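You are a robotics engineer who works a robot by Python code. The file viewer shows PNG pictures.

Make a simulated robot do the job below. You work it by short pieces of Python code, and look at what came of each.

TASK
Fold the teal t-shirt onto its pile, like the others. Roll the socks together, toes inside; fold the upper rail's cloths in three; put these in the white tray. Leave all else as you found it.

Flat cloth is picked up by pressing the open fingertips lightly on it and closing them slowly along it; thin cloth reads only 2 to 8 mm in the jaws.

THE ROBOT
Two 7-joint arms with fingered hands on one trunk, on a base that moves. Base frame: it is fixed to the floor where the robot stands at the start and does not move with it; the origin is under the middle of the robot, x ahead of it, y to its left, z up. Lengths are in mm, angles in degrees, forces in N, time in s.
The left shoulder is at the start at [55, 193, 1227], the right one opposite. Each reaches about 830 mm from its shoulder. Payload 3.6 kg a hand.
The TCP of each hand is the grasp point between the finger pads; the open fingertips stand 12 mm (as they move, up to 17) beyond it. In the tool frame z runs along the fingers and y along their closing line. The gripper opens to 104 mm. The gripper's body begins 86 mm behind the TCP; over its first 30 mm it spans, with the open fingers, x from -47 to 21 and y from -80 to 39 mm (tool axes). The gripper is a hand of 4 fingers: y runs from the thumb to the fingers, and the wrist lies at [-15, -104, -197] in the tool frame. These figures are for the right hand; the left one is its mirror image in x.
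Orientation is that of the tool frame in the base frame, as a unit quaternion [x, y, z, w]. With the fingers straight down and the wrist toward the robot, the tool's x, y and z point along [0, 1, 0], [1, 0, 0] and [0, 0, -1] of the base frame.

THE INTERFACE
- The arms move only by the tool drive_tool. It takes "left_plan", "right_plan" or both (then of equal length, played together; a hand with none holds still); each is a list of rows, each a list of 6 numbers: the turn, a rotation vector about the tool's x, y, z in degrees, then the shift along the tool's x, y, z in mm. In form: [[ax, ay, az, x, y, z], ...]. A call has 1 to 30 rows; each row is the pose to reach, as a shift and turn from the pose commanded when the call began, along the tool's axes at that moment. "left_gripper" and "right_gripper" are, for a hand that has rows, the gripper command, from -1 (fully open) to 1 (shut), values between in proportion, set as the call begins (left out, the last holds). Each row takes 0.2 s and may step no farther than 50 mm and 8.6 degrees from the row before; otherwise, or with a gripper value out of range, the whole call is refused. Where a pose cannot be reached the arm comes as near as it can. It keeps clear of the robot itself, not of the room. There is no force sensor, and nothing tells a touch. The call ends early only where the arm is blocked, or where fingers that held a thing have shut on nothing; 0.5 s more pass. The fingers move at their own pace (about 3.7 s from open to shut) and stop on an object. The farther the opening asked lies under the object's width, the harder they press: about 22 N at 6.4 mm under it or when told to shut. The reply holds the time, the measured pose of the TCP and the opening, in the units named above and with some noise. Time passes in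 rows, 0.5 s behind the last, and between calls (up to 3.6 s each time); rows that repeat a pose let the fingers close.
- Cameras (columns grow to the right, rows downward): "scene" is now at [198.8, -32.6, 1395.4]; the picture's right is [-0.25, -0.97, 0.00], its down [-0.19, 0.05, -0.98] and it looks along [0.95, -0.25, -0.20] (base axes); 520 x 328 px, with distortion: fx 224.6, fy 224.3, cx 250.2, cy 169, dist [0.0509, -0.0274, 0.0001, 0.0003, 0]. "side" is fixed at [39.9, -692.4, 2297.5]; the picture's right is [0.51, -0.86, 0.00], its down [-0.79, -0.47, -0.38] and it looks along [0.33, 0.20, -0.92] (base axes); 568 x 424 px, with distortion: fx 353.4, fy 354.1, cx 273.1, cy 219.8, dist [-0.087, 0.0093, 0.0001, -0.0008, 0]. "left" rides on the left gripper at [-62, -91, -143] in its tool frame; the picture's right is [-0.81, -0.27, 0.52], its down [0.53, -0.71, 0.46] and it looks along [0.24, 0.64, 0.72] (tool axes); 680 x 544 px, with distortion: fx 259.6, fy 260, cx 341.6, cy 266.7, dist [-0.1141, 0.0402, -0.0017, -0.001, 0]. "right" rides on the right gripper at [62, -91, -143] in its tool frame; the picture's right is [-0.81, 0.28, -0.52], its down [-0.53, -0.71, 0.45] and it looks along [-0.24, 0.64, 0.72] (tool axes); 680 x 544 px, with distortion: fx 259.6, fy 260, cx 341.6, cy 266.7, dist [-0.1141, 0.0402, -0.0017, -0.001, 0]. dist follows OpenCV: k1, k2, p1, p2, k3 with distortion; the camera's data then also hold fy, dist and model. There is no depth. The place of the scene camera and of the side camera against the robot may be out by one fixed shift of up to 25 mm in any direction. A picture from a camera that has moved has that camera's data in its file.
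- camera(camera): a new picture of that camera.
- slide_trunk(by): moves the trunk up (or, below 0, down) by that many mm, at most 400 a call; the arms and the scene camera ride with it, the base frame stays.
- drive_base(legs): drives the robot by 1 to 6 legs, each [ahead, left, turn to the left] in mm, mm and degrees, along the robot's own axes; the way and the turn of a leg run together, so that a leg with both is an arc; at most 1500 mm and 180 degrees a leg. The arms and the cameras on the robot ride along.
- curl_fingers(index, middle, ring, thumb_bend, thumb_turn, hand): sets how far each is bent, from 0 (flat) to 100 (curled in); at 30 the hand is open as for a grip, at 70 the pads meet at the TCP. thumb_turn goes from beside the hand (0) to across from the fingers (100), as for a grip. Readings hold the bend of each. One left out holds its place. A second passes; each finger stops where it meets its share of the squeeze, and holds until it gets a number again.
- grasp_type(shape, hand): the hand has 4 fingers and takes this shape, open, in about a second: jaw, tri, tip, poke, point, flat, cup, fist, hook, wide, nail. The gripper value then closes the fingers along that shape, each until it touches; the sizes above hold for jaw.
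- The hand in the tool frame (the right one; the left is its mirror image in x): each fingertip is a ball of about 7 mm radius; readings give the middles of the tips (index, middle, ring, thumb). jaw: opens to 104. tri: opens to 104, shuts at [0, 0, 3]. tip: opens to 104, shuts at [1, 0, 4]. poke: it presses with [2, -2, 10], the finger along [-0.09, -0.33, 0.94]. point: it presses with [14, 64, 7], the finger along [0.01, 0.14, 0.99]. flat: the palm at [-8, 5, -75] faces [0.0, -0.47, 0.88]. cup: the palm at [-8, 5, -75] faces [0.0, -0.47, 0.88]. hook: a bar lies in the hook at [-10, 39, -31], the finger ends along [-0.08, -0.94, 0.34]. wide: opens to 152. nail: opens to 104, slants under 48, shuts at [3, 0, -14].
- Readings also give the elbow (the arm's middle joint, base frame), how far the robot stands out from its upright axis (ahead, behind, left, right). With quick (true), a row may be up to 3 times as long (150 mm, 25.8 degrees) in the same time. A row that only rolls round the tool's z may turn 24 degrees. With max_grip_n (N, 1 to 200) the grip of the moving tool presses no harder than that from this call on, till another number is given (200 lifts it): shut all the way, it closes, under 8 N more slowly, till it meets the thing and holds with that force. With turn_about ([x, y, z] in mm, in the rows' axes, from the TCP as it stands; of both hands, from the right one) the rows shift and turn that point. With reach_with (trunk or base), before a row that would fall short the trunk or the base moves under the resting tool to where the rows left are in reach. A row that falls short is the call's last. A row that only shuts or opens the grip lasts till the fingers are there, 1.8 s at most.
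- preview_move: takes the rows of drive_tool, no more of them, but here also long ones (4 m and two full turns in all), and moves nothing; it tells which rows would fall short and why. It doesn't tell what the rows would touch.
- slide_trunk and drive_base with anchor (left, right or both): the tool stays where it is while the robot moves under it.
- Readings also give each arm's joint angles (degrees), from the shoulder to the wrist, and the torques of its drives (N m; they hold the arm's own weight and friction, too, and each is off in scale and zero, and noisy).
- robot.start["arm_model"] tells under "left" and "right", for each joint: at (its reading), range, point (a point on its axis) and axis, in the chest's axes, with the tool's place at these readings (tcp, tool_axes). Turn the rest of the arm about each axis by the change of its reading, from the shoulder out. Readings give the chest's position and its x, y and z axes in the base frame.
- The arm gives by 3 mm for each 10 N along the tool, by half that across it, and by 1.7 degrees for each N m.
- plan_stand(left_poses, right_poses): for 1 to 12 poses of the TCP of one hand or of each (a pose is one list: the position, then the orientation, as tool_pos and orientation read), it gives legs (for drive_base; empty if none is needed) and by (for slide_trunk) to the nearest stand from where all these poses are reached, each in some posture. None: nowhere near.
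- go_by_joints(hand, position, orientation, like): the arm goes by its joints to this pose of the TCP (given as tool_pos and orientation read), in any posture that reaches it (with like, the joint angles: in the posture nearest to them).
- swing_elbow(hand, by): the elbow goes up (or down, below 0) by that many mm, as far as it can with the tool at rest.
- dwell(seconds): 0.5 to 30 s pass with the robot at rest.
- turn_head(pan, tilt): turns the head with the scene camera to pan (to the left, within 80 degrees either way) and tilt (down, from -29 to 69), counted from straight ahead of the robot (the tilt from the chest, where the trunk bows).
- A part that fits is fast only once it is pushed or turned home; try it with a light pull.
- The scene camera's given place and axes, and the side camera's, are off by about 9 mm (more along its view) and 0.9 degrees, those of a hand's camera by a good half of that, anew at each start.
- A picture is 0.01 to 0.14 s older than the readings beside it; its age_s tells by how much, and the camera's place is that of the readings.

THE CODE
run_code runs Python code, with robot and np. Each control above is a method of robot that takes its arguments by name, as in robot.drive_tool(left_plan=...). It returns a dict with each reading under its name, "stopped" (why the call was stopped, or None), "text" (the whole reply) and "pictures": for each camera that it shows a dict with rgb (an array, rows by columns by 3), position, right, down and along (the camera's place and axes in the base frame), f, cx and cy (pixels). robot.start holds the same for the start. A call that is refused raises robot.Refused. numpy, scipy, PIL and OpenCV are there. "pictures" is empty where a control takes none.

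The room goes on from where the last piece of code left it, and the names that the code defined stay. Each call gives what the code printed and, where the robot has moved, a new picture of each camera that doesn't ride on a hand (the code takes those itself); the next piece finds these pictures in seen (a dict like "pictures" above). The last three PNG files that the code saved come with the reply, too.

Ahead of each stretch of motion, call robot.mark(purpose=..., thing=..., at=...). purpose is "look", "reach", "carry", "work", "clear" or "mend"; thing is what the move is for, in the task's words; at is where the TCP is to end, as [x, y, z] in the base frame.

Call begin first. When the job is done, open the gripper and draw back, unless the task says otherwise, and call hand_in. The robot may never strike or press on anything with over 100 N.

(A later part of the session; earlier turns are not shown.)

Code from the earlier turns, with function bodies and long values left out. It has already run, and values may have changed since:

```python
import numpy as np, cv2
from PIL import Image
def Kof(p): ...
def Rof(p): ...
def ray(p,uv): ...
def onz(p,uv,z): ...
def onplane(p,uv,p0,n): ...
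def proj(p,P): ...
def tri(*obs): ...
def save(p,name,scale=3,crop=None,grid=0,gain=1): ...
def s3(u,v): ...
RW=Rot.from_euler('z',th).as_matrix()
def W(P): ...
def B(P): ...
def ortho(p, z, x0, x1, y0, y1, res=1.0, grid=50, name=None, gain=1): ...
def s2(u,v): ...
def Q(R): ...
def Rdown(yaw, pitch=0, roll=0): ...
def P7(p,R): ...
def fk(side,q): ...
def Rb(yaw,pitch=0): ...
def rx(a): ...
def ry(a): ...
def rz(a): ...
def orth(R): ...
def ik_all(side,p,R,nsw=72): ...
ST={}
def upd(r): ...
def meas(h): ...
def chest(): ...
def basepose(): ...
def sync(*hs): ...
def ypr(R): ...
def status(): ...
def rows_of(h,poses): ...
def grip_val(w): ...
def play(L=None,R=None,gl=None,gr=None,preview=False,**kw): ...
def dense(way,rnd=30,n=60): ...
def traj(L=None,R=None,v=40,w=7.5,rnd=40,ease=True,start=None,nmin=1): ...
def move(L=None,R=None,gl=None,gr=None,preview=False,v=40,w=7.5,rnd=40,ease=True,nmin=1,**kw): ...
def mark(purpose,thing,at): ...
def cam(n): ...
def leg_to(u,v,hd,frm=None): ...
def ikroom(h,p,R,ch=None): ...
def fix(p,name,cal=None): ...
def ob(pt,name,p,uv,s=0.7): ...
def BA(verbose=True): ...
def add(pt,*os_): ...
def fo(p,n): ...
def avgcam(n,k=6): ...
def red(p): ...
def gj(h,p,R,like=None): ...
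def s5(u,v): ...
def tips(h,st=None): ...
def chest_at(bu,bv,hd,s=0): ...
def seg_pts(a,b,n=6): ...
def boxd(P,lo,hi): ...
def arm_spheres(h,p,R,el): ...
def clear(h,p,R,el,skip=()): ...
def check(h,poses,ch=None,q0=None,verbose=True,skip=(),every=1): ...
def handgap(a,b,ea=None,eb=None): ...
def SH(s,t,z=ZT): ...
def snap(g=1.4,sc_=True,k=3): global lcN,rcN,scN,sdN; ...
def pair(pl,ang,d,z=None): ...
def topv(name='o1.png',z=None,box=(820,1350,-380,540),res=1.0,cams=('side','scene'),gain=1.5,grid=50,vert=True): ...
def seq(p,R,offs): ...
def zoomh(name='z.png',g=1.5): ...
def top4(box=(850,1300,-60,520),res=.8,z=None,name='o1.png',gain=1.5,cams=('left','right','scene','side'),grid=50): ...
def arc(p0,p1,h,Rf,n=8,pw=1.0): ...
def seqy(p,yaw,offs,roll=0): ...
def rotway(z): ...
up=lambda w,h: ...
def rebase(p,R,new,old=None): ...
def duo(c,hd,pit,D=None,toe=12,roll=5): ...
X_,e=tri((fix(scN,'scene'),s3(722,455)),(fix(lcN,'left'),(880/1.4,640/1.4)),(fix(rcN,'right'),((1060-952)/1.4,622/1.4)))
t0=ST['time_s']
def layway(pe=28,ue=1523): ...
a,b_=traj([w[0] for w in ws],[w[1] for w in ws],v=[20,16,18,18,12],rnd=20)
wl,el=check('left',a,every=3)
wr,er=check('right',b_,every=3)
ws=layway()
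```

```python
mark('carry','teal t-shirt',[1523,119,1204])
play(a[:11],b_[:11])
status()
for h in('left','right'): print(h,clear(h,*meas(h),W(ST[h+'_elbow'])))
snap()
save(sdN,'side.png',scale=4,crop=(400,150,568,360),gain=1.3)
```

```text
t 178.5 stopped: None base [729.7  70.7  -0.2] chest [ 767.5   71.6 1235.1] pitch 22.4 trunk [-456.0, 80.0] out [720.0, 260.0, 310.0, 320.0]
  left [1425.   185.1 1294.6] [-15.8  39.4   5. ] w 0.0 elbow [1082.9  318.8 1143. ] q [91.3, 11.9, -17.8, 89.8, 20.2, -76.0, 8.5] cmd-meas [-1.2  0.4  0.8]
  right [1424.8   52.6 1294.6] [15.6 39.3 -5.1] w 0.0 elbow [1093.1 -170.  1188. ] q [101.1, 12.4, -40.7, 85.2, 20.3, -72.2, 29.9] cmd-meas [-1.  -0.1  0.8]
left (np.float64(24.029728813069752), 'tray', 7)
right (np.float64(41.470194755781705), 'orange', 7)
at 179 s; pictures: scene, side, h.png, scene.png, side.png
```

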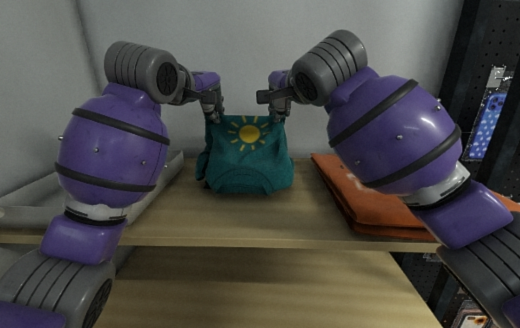

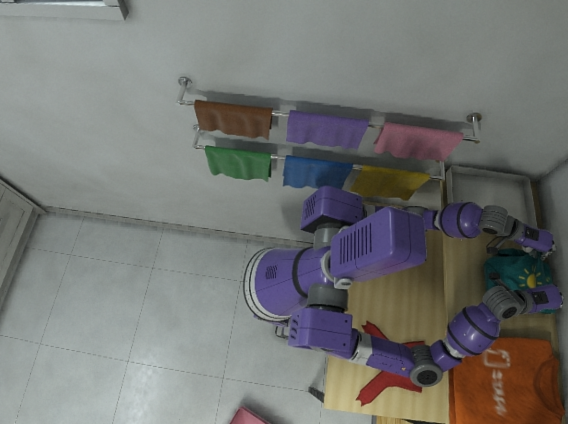

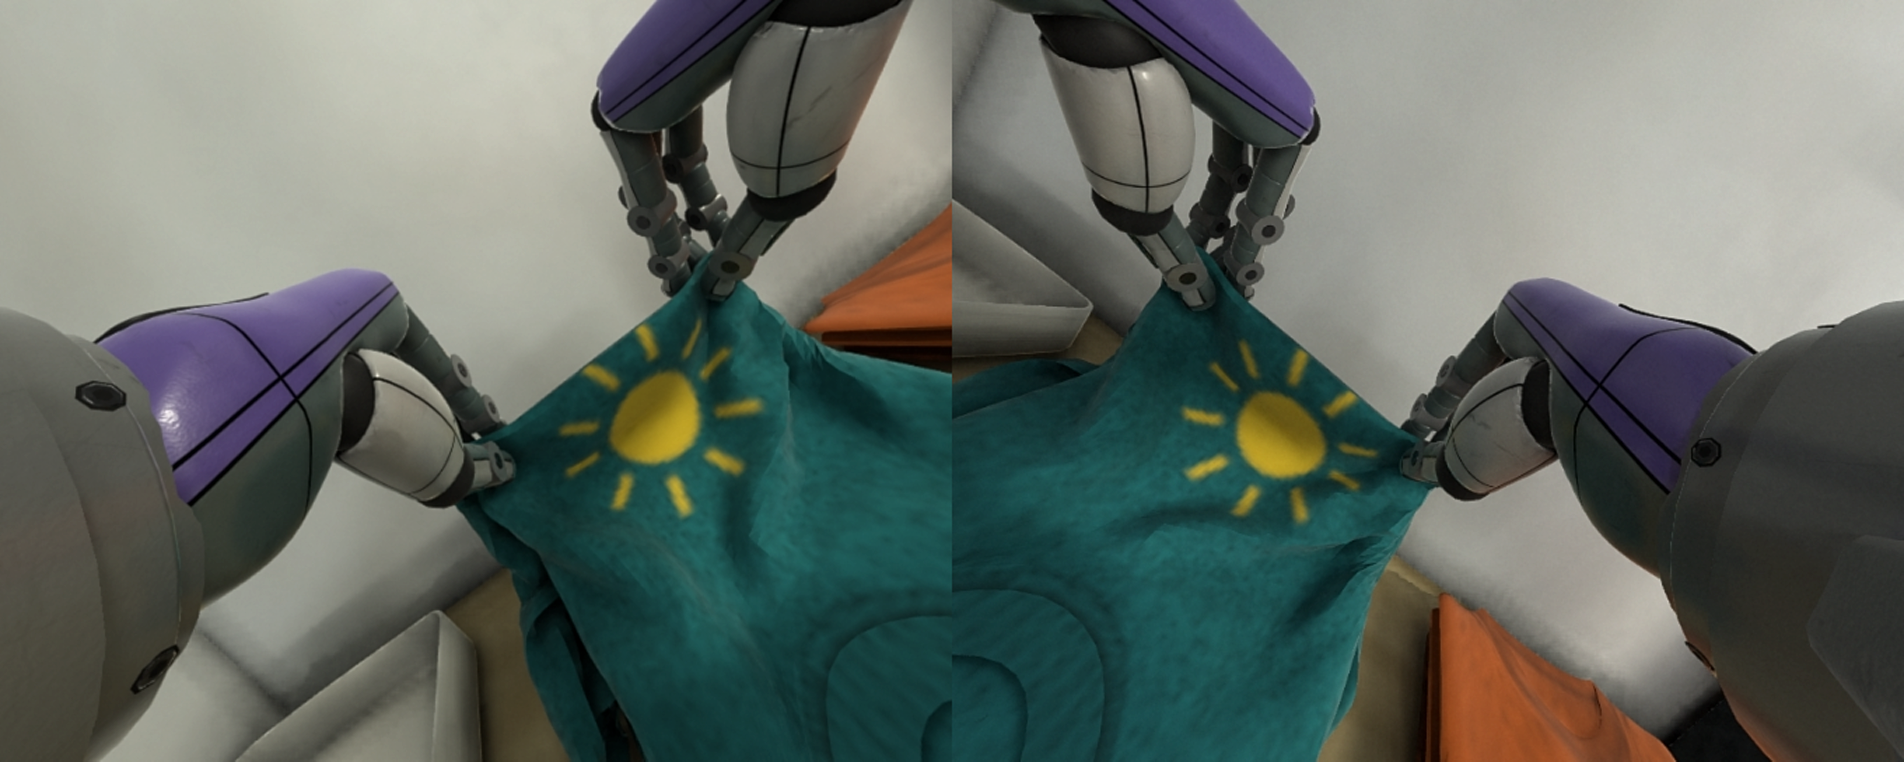

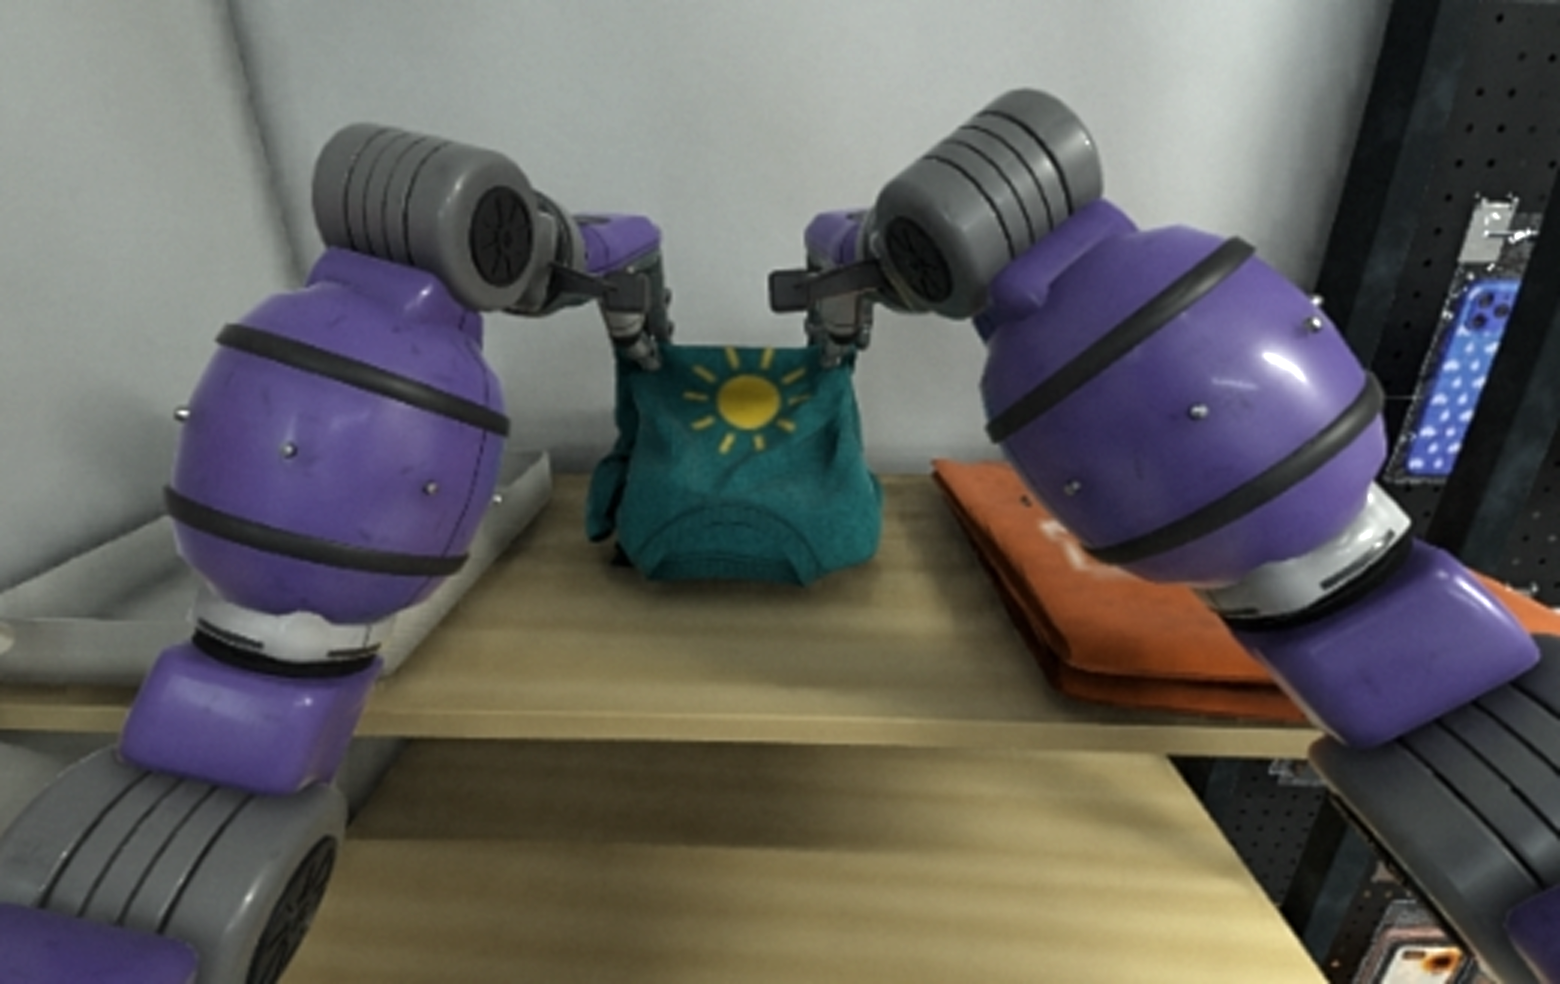

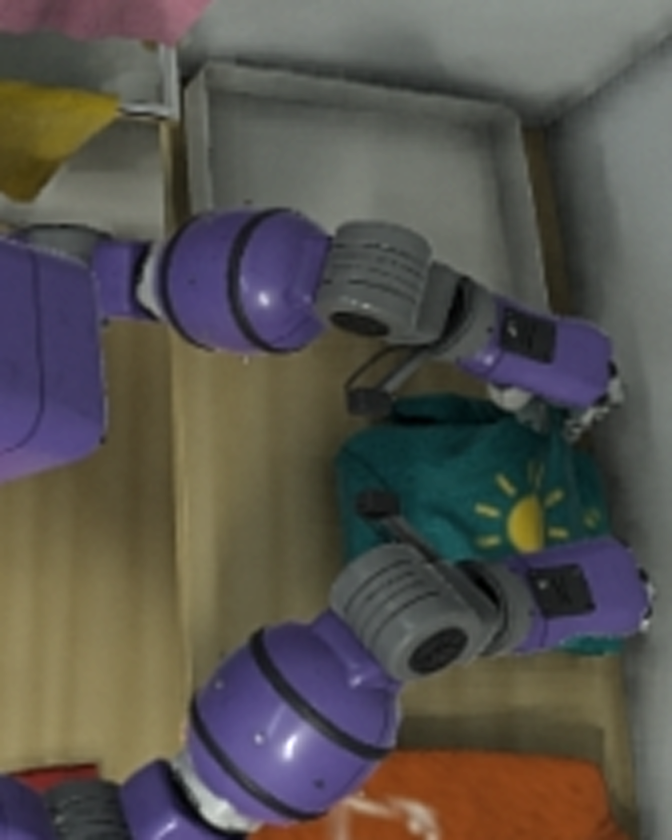

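```python
def dw(cs): 
    L=[];R=[]
    for u,z,p in cs:
        l,r=duo(np.array([u,119,z],float),0,p)
        L.append(l);R.append(r)
    return L,R
print(duo(np.array([1424,119,1295.]),0,41)[0][0],ypr(duo(np.array([1424,119,1295.]),0,41)[0][1]))
for pe in (28,22,18):
    L,R=dw([(1478,1292,34),(1512,1248,(30+pe)/2),(1525,1204,pe)])
    a,b_=traj(L,R,v=20)
    print(pe,check('left',a,every=2)[0],check('right',b_,verbose=False)[0])
    p,Rr=a[-1]
    print('front of hand', (p+Rr@np.array([0,40,-50])), (p+Rr@np.array([0,25,0])))
```

```text
[1424.   185.5 1295. ] [-15.7  39.9   5.2]
l 0 [1433.  186. 1295.] [-15.  38.   5.] d 477 q [ 93.  12. -19.  87.  21. -75.   9.] el [1085.  319. 1151.] m 35 clr 26 tray 7
l 2 [1471.  186. 1289.] [-14.  34.   3.] d 523 q [100.  10. -20.  71.  23. -71.   6.] el [1094.  306. 1185.] m 33 clr 34 tray 6
l 4 [1499.  186. 1265.] [-14.  30.   2.] d 553 q [103.   8. -21.  58.  24. -67.   3.] el [1097.  295. 1203.] m 31 clr 36 tray 6
l 6 [1517.  186. 1231.] [-14.  28.   1.] d 569 q [103.   6. -21.  50.  25. -62.   1.] el [1098.  288. 1205.] m 29 clr 30 tray 6
l 8 [1525.  186. 1204.] [-14.  27.   1.] d 573 q [102.   6. -21.  47.  25. -59.  -0.] el [1097.  286. 1196.] m 29 clr 20 tray 6
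28 [np.float64(29.050351688620708), np.float64(19.742048321328177)] [np.float64(23.137697637806582), np.float64(21.29592663881499)]
front of hand [1537.   181.4 1266.8] [1546.6  180.3 1215.5]
l 0 [1433.  186. 1295.] [-15.  38.   5.] d 477 q [ 93.  12. -19.  87.  21. -75.   9.] el [1085.  319. 1151.] m 35 clr 26 tray 7
l 2 [1471.  186. 1289.] [-14.  34.   3.] d 523 q [100.  10. -20.  71.  23. -71.   6.] el [1094.  306. 1185.] m 33 clr 34 tray 6
l 4 [1499.  186. 1265.] [-14.  28.   2.] d 559 q [105.   7. -21.  55.  25. -68.   2.] el [1098.  293. 1212.] m 30 clr 42 tray 6
l 6 [1517.  186. 1231.] [-13.  24.   0.] d 581 q [108.   5. -21.  42.  27. -63.  -1.] el [1099.  281. 1229.] m 28 clr 25 wallB 4
l 8 [1525.  186. 1204.] [-13.  21.  -0.] d 590 q [109.   4. -22.  35.  28. -60.  -3.] el [1099.  273. 1235.] m 27 clr 14 wallB 4
22 [np.float64(26.764540939088533), np.float64(14.181110174461992)] [np.float64(12.306968556130812), np.float64(14.18111017446222)]
front of hand [1543.5  181.4 1265.2] [1547.7  180.3 1213.2]
l 0 [1433.  186. 1295.] [-15.  38.   5.] d 477 q [ 93.  12. -19.  87.  21. -75.   9.] el [1085.  319. 1151.] m 35 clr 26 tray 7
l 2 [1471.  186. 1289.] [-14.  34.   3.] d 523 q [100.  10. -20.  71.  23. -71.   6.] el [1094.  306. 1185.] m 33 clr 34 tray 6
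l 4 [1499.  186. 1265.] [-14.  27.   1.] d 563 q [106.   7. -21.  53.  25. -68.   2.] el [1098.  291. 1218.] m 30 clr 47 wallB 4
l 6 [1517.  186. 1231.] [-13.  21.  -0.] d 589 q [111.   4. -21.  35.  28. -63.  -2.] el [1099.  274. 1249.] m 27 clr 22 wallB 4
l 8 [1525.  186. 1204.] [-13.  18.  -1.] d 603 q [120.  -0. -21.  12.  31. -54.  -9.] el [1092.  251. 1295.] m 10 clr 9 wallB 4
right 7 [1522.3   52.5 1213.1] [12.7 18.8  0.8] NO IK d 610
right 8 [1525.    52.5 1204. ] [12.6 17.6  1.1] NO IK d 615
18 [np.float64(9.79321468949368), np.float64(9.35278220338455)] [-1, np.float64(22.06079691322475)]
front of hand [1547.7  181.4 1263.7] [1548.3  180.3 1211.6]
at 179 s; pictures: none, as the robot has not moved
```

```python
L,R=dw([(1478,1292,34),(1512,1248,28.5),(1525,1204,26.5)])
a,b_=traj(L,R,v=18)
play(a,b_)
status()
for h in('left','right'): print(h,clear(h,*meas(h),W(ST[h+'_elbow'])))
snap()
save(sdN,'side.png',scale=4,crop=(400,150,568,360),gain=1.3)
```

```text
t 181.2 stopped: None base [729.6  70.7  -0.2] chest [ 766.1   71.3 1234.9] pitch 22.4 trunk [-456.0, 80.0] out [830.0, 260.0, 280.0, 260.0]
  left [1525.3  185.1 1206. ] [-13.4  26.    0.9] w 0.0 elbow [1097.5  288.8 1211. ] q [104.6, 7.0, -26.1, 43.8, 29.6, -57.8, 1.1] cmd-meas [-0.3  0.4 -2. ]
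  right [1524.8   52.9 1206.8] [13.2 26.  -1. ] w 0.0 elbow [1097.8  -93.9 1240. ] q [110.6, -1.7, -39.4, 34.1, 30.2, -52.3, 13.1] cmd-meas [ 0.2 -0.4 -2.8]
left (np.float64(19.430456602719232), 'wallB', 4)
right (np.float64(20.0091212367538), 'wallB', 4)
at 181 s; pictures: scene, side, h.png, scene.png, side.png
```

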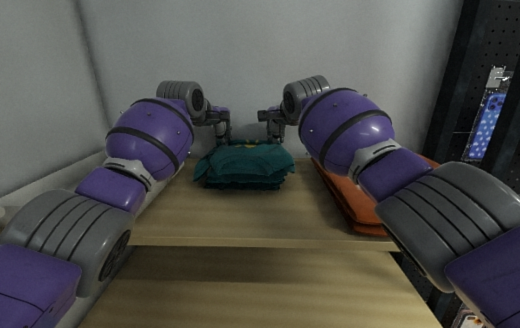

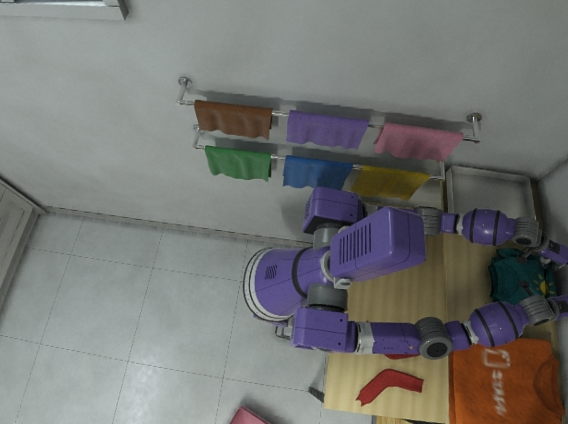

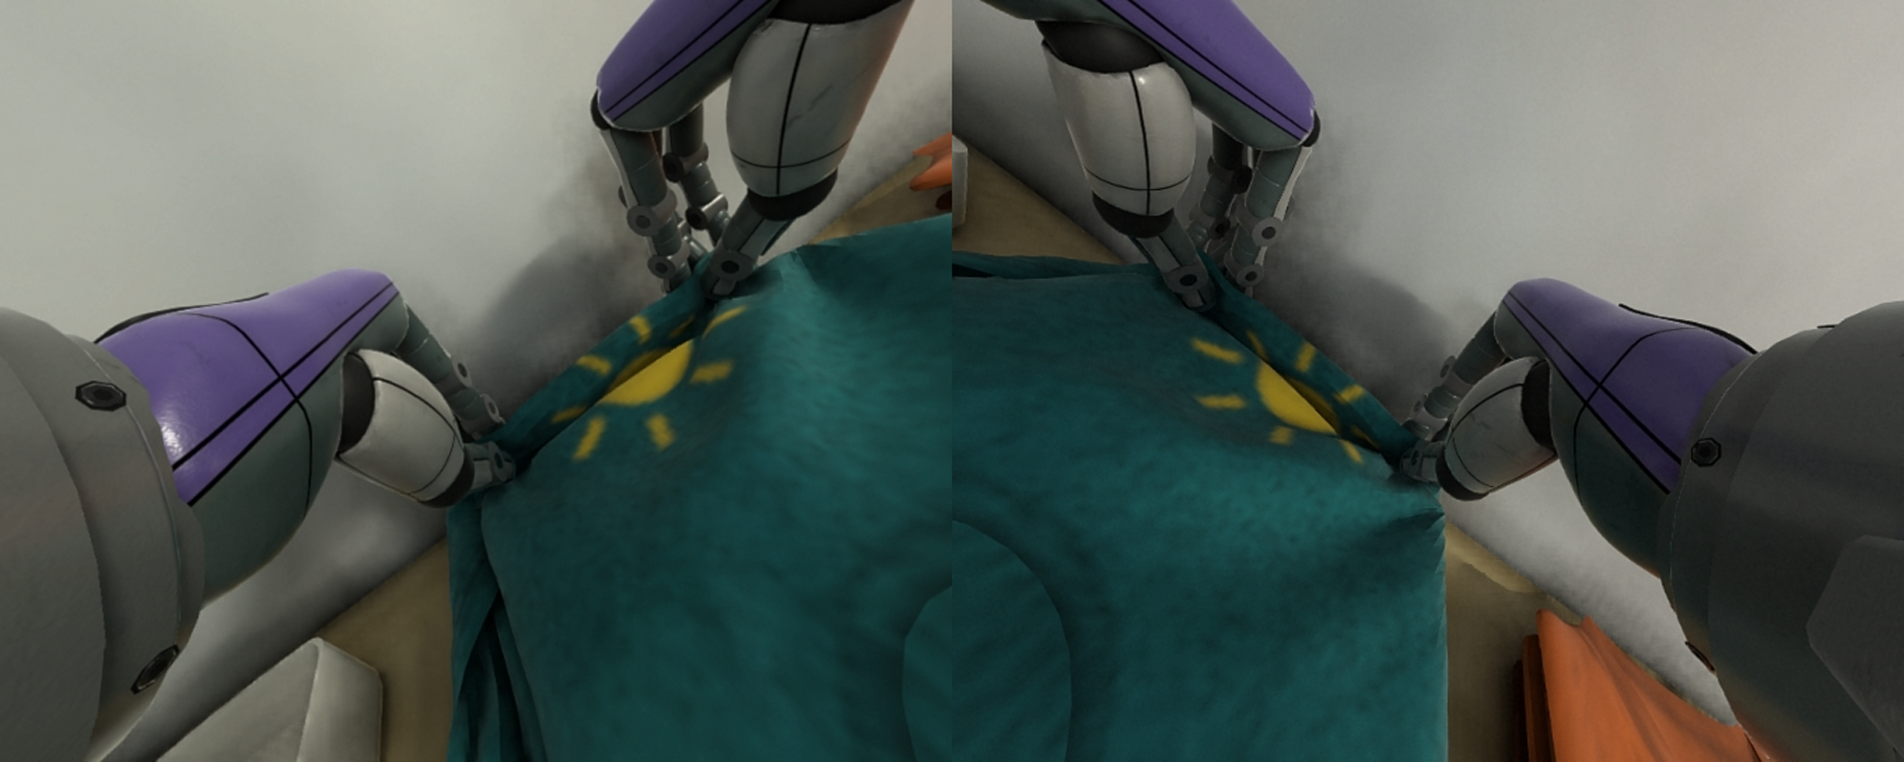

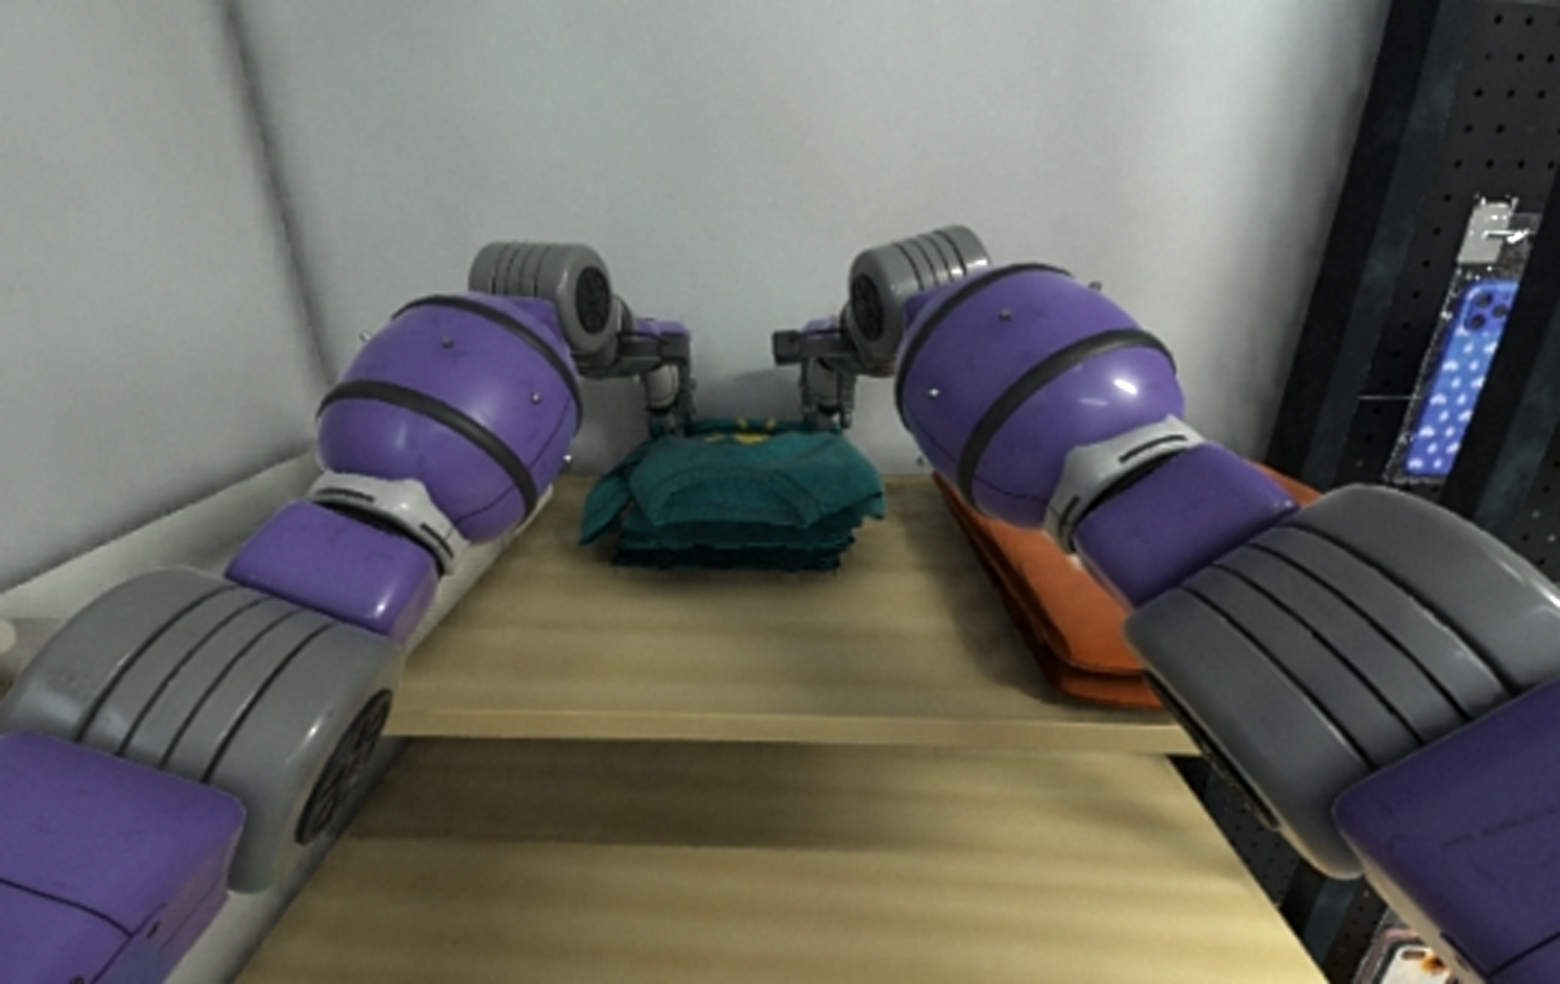

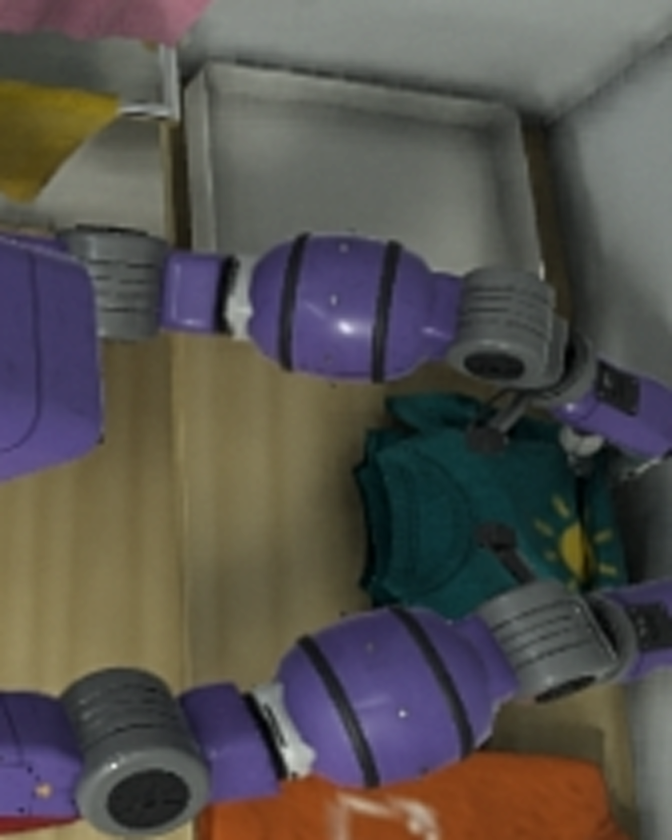

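```python
sc=fix(scN,'scene');sd=fix(sdN,'side');lc=fix(lcN,'left');rc=fix(rcN,'right')
S4=lambda u,v:(400+(u+.5)/4-.5,150+(v+.5)/4-.5)
X,e=tri((sc,s3(582,543)),(sd,S4(386,402)));print('hem corner',W(X),e)
X,e=tri((sc,s3(884,518)),(sd,S4(395,605)));print('right corner?',W(X),e)
for uv in [(615,560),(840,565),(850,545),(645,525),(805,525),(632,480),(884,518),(880,480)]:
    print(uv,[W(onplane(sc,s3(*uv),B([u,0,0]),RW[:,0])).round() for u in (1325,1355)])
top4(box=(1270,1570,-30,290),res=0.6,z=1190)
save(scN,'scene.png',scale=10,crop=(180,120,310,200),gain=1.8)
```

```text
hem corner [1367.2  236.8 1150.1] [2.2 2.2]
right corner? [1320.9   31.5 1200. ] [13.8 13.8]
(615, 560) [array([1325.,  203., 1158.]), array([1355.,  212., 1142.])]
(840, 565) [array([1325.,   46., 1155.]), array([1355.,   44., 1140.])]
(850, 545) [array([1325.,   40., 1170.]), array([1355.,   37., 1156.])]
(645, 525) [array([1325.,  180., 1185.]), array([1355.,  187., 1171.])]
(805, 525) [array([1325.,   71., 1185.]), array([1355.,   70., 1172.])]
(632, 480) [array([1325.,  186., 1217.]), array([1355.,  193., 1206.])]
(884, 518) [array([1325.,   18., 1191.]), array([1355.,   14., 1178.])]
(880, 480) [array([1325.,   22., 1218.]), array([1355.,   18., 1207.])]
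at 181 s; pictures: o1.png, scene.png
```

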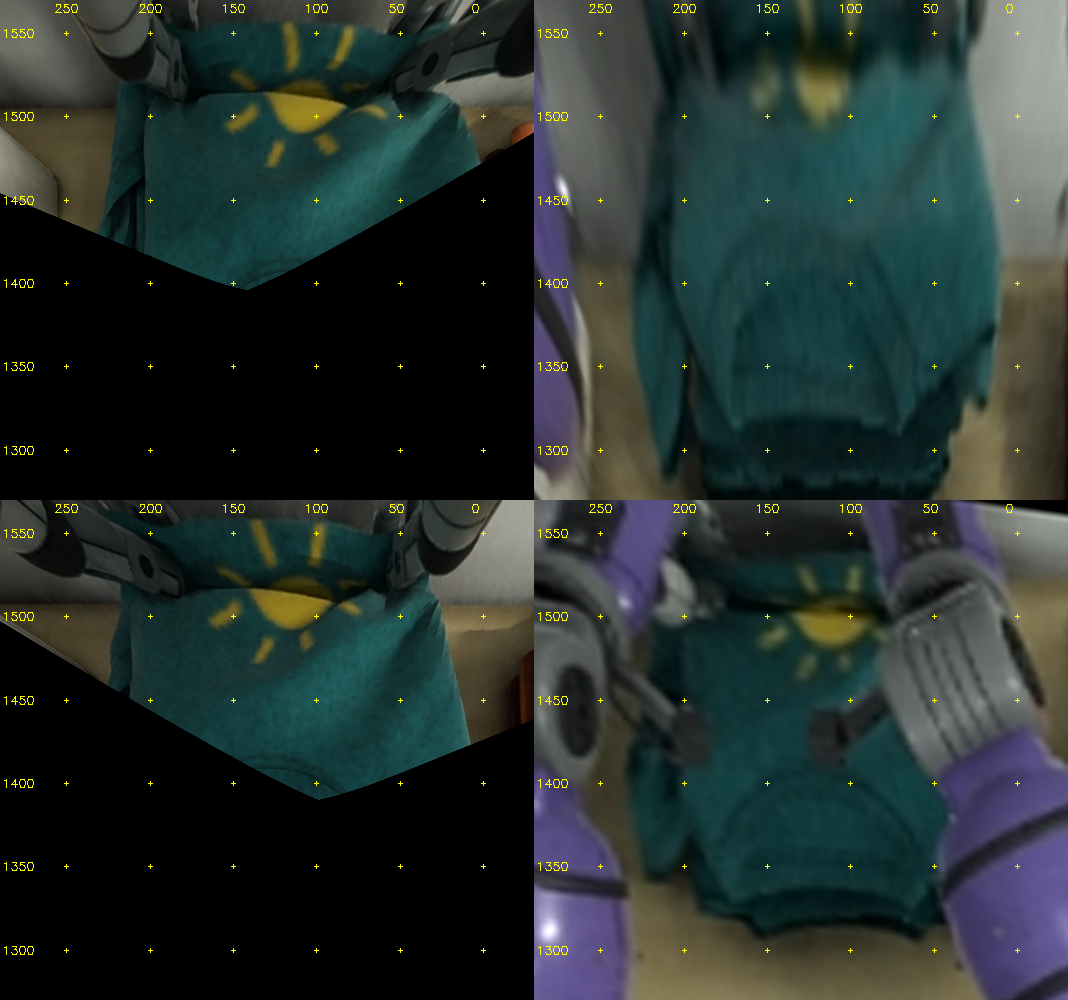

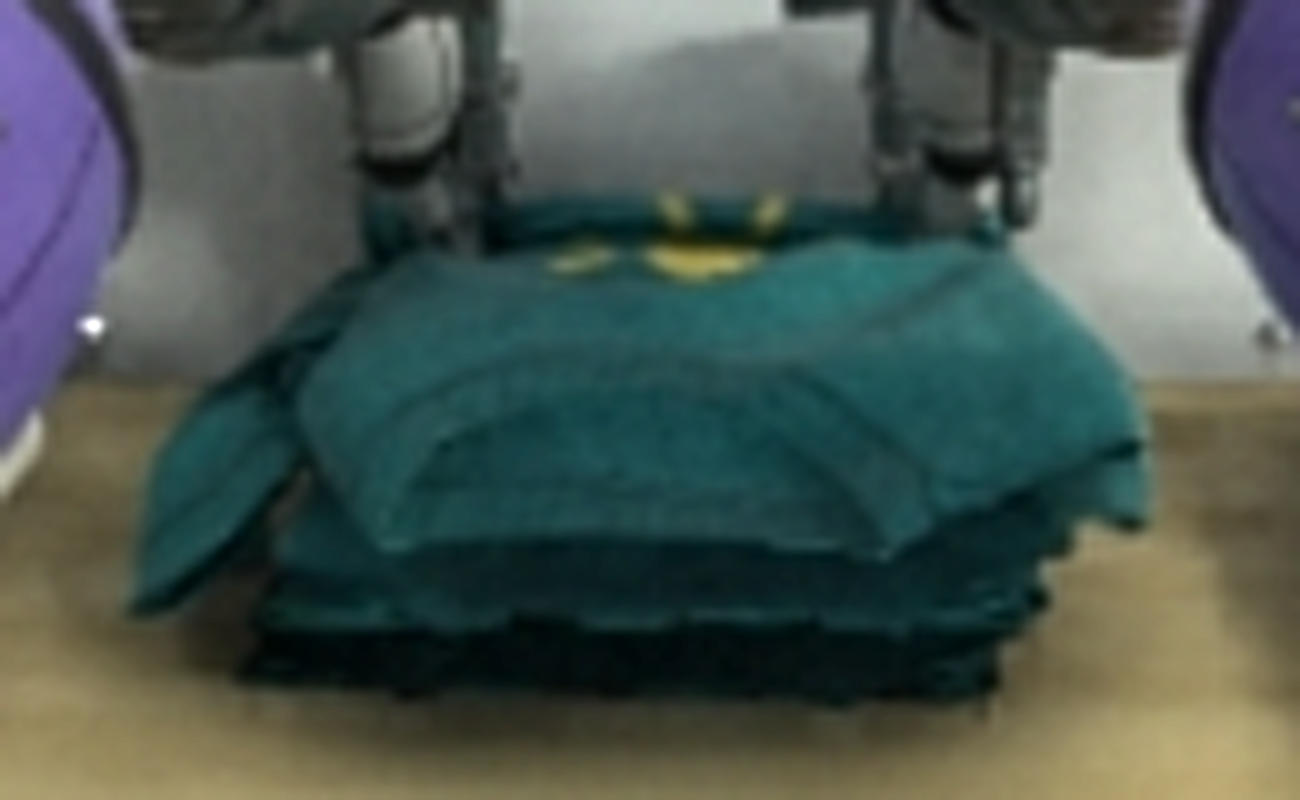

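```python
for nm,uv in [('topL',(538,175)),('topR',(902,160)),('hemL',(590,505)),('hemL2',(603,508)),('frontL mid',(575,380)),('backL mid',(562,380)),('shoulderR',(900,495)),('collarL',(632,545)),('collarR',(822,542)),('frontL low',(610,505))]:
    print(nm,[W(onplane(sc,s3(*uv),B([u,0,0]),RW[:,0])).round() for u in (1270,1285,1300)])
print(W(sc['position']))
```

```text
topL [array([1270.,  205., 1395.]), array([1285.,  210., 1396.]), array([1300.,  215., 1397.])]
topR [array([1270.,   30., 1398.]), array([1285.,   28., 1399.]), array([1300.,   26., 1400.])]
hemL [array([1270.,  199., 1222.]), array([1285.,  203., 1216.]), array([1300.,  208., 1209.])]
hemL2 [array([1270.,  191., 1220.]), array([1285.,  196., 1214.]), array([1300.,  200., 1207.])]
frontL mid [array([1270.,  199., 1295.]), array([1285.,  203., 1292.]), array([1300.,  208., 1289.])]
backL mid [array([1270.,  206., 1295.]), array([1285.,  211., 1292.]), array([1300.,  216., 1289.])]
shoulderR [array([1270.,   19., 1229.]), array([1285.,   16., 1223.]), array([1300.,   13., 1217.])]
collarL [array([1270.,  176., 1196.]), array([1285.,  180., 1189.]), array([1300.,  184., 1181.])]
collarR [array([1270.,   62., 1199.]), array([1285.,   61., 1192.]), array([1300.,   60., 1184.])]
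frontL low [array([1270.,  187., 1222.]), array([1285.,  191., 1216.]), array([1300.,  195., 1209.])]
[ 907.7   83.6 1370.4]
at 181 s; pictures: none, as the robot has not moved
```

```python
L,R=dw([(1490,1300,32),(1410,1405,46),(1290,1410,56),(1283,1366,54)])
a,b_=traj(L,R,v=[30,34,30,18],rnd=45)
print(check('left',a,every=3)[0],check('right',b_,verbose=False)[0],min(handgap(x,y) for x,y in zip(a,b_)))
```

```text
l 0 [1520.  186. 1217.] [-13.  27.   1.] d 574 q [104.   8. -26.  47.  29. -60.   2.] el [1097.  292. 1210.] m 31 clr 25 wallB 4
l 3 [1488.  186. 1296.] [-14.  31.   2.] d 551 q [107.  10. -25.  59.  28. -68.   6.] el [1095.  305. 1222.] m 33 clr 54 tray 5
l 6 [1433.  186. 1375.] [-16.  41.   6.] d 502 q [105.  13. -23.  78.  26. -75.  10.] el [1092.  325. 1217.] m 36 clr 56 tray 5
l 9 [1353.  186. 1407.] [-19.  49.   9.] d 425 q [101.  17. -21. 102.  23. -83.  15.] el [1086.  344. 1193.] m 32 clr 44 low 5
l 12 [1287.  186. 1391.] [-20.  53.  12.] d 349 q [ 94.  19. -18. 120.  21. -91.  19.] el [1077.  356. 1160.] m 24 clr 32 low 5
[np.float64(20.26997119645057), np.float64(25.290649693219848)] [np.float64(22.669714625721383), np.float64(25.290649693219848)] 30.393009125777198
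at 181 s; pictures: none, as the robot has not moved
```

```python
mark('mend','teal t-shirt',[1283,119,1366])
play(a,b_)
status()
snap()
save(sdN,'side.png',scale=4,crop=(400,150,568,360),gain=1.3)
```

```text
t 184.6 stopped: None base [729.7  70.7  -0.2] chest [ 767.2   71.5 1235.2] pitch 22.4 trunk [-456.0, 80.0] out [580.0, 260.0, 370.0, 340.0]
  left [1284.2  185.1 1365.5] [-19.8  52.6  11. ] w 0.0 elbow [1068.4  374.7 1147. ] q [91.1, 22.7, -21.0, 123.9, 21.4, -89.8, 23.2] cmd-meas [-1.2  0.4  0.5]
  right [1283.9   52.3 1365.9] [ 19.5  52.4 -10.7] w 0.0 elbow [1086.9 -197.8 1192. ] q [101.5, 17.6, -40.0, 119.0, 14.2, -91.6, 38.0] cmd-meas [-0.9  0.2  0.1]
at 187 s; pictures: scene, side, h.png, scene.png, side.png
```

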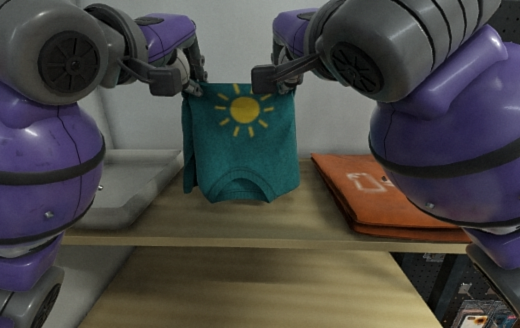

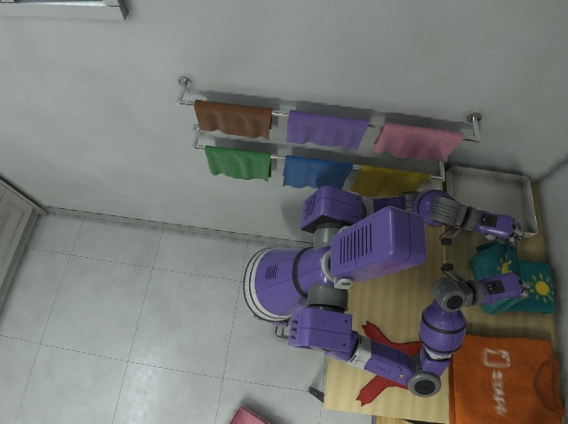

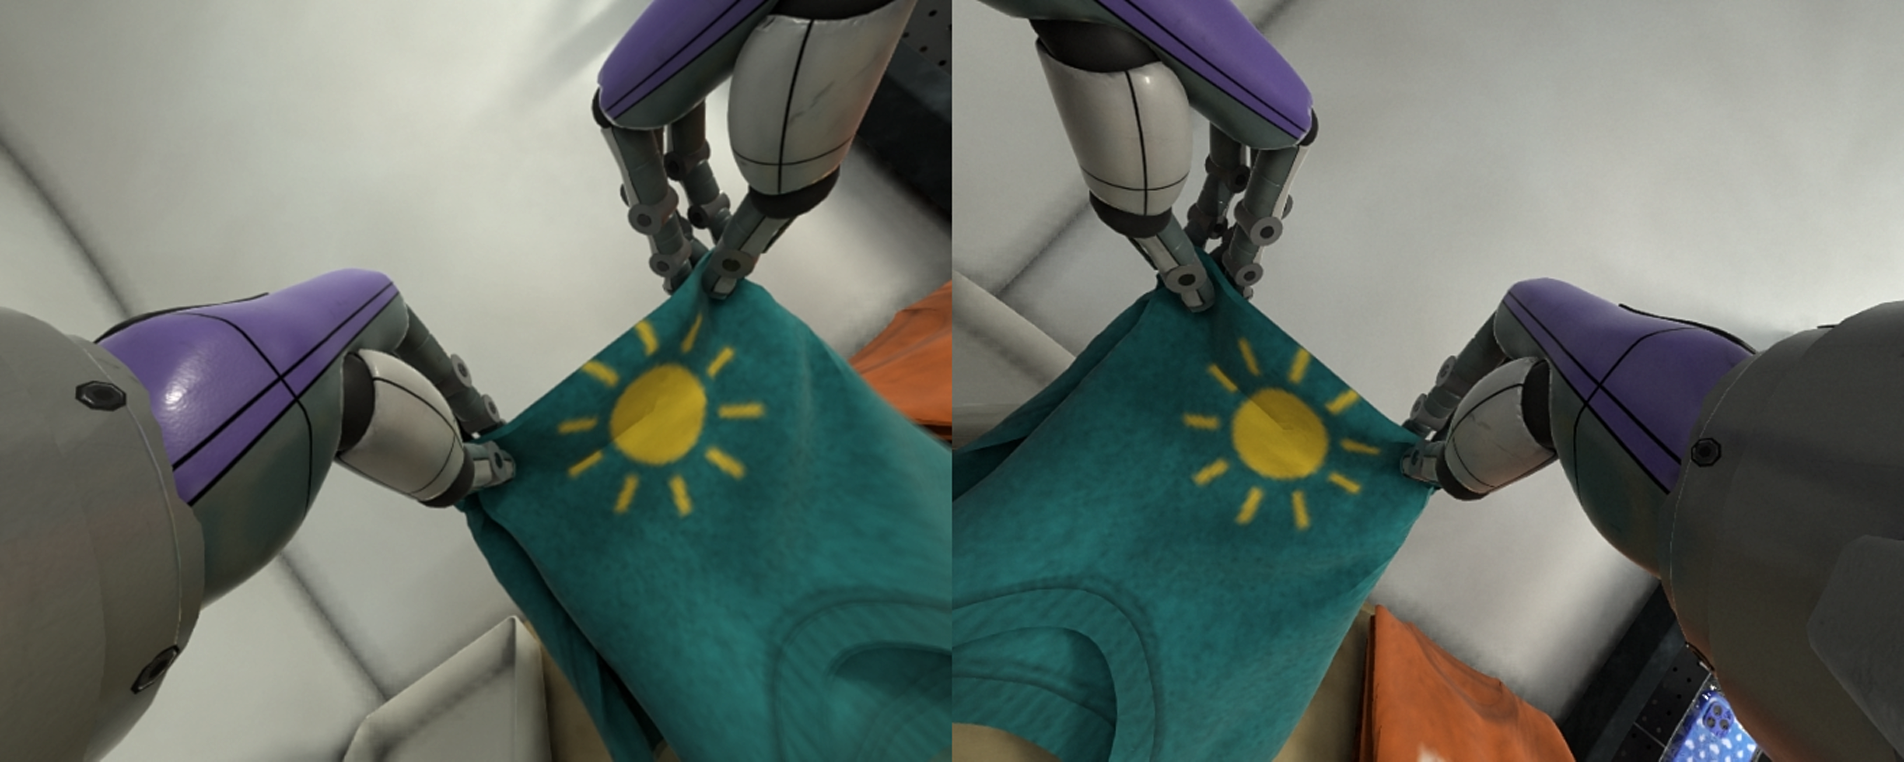

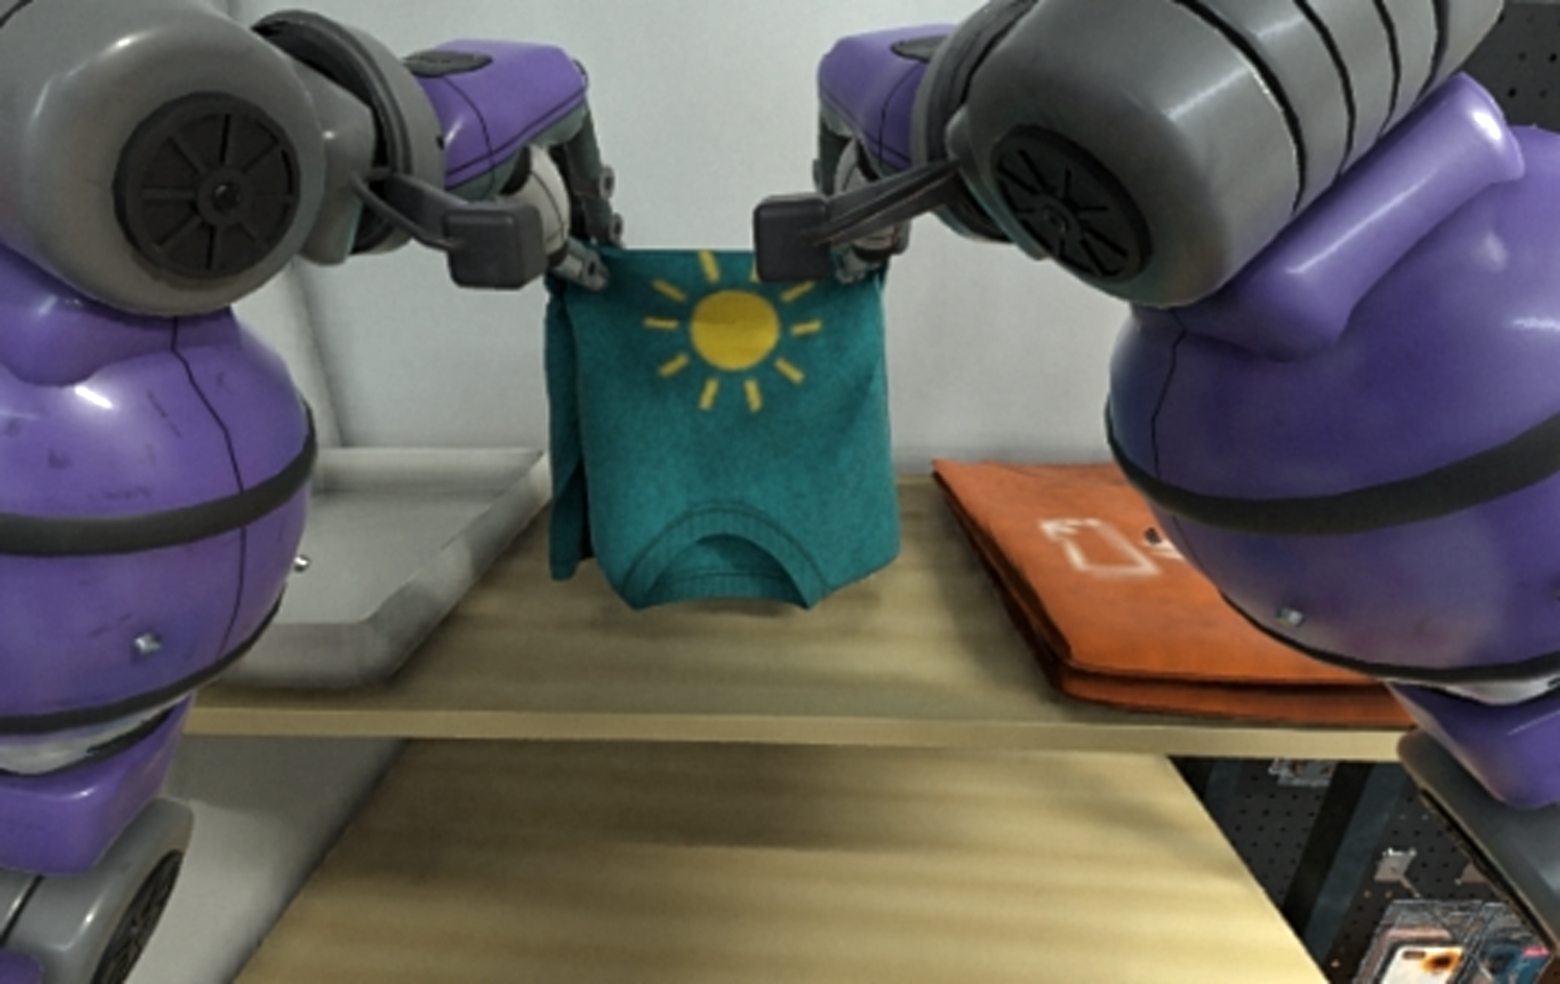

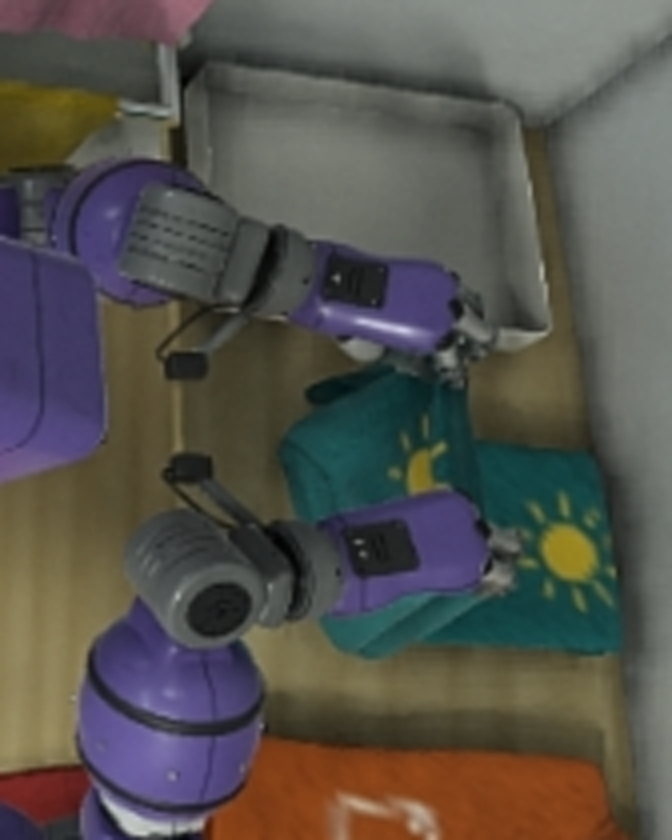

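```python
sc=fix(scN,'scene');sd=fix(sdN,'side');lc=fix(lcN,'left');rc=fix(rcN,'right')
X,e=tri((sc,s3(556,578)),(sd,S4(308,398)));print('hem corner',W(X),e)
X,e=tri((sc,s3(636,608)),(sd,S4(279,442)));print('collar L',W(X),e)
X,e=tri((sc,s3(899,556)),(sd,S4(345,652)));print('shoulder R',W(X),e)
save(scN,'scene.png',scale=8,crop=(170,70,310,215),gain=2.0)
save(sdN,'side.png',scale=10,crop=(455,225,565,325),gain=2)
A=cv2.resize(np.clip(lcN['rgb'][330:544,310:560]*2.2,0,255).astype(np.uint8),None,fx=3.5,fy=3.5,interpolation=cv2.INTER_CUBIC)
Bb=cv2.resize(np.clip(rcN['rgb'][180:394,0:250]*2.2,0,255).astype(np.uint8),None,fx=3.5,fy=3.5,interpolation=cv2.INTER_CUBIC)
Image.fromarray(np.hstack([A,Bb])).save('z.png')
```

```text
hem corner [1289.1  227.9 1162.5] [4.2 4.2]
collar L [1263.2  178.6 1157.8] [3.5 3.5]
shoulder R [1300.8   10.  1174.1] [1.4 1.4]
at 187 s; pictures: scene.png, side.png, z.png
```

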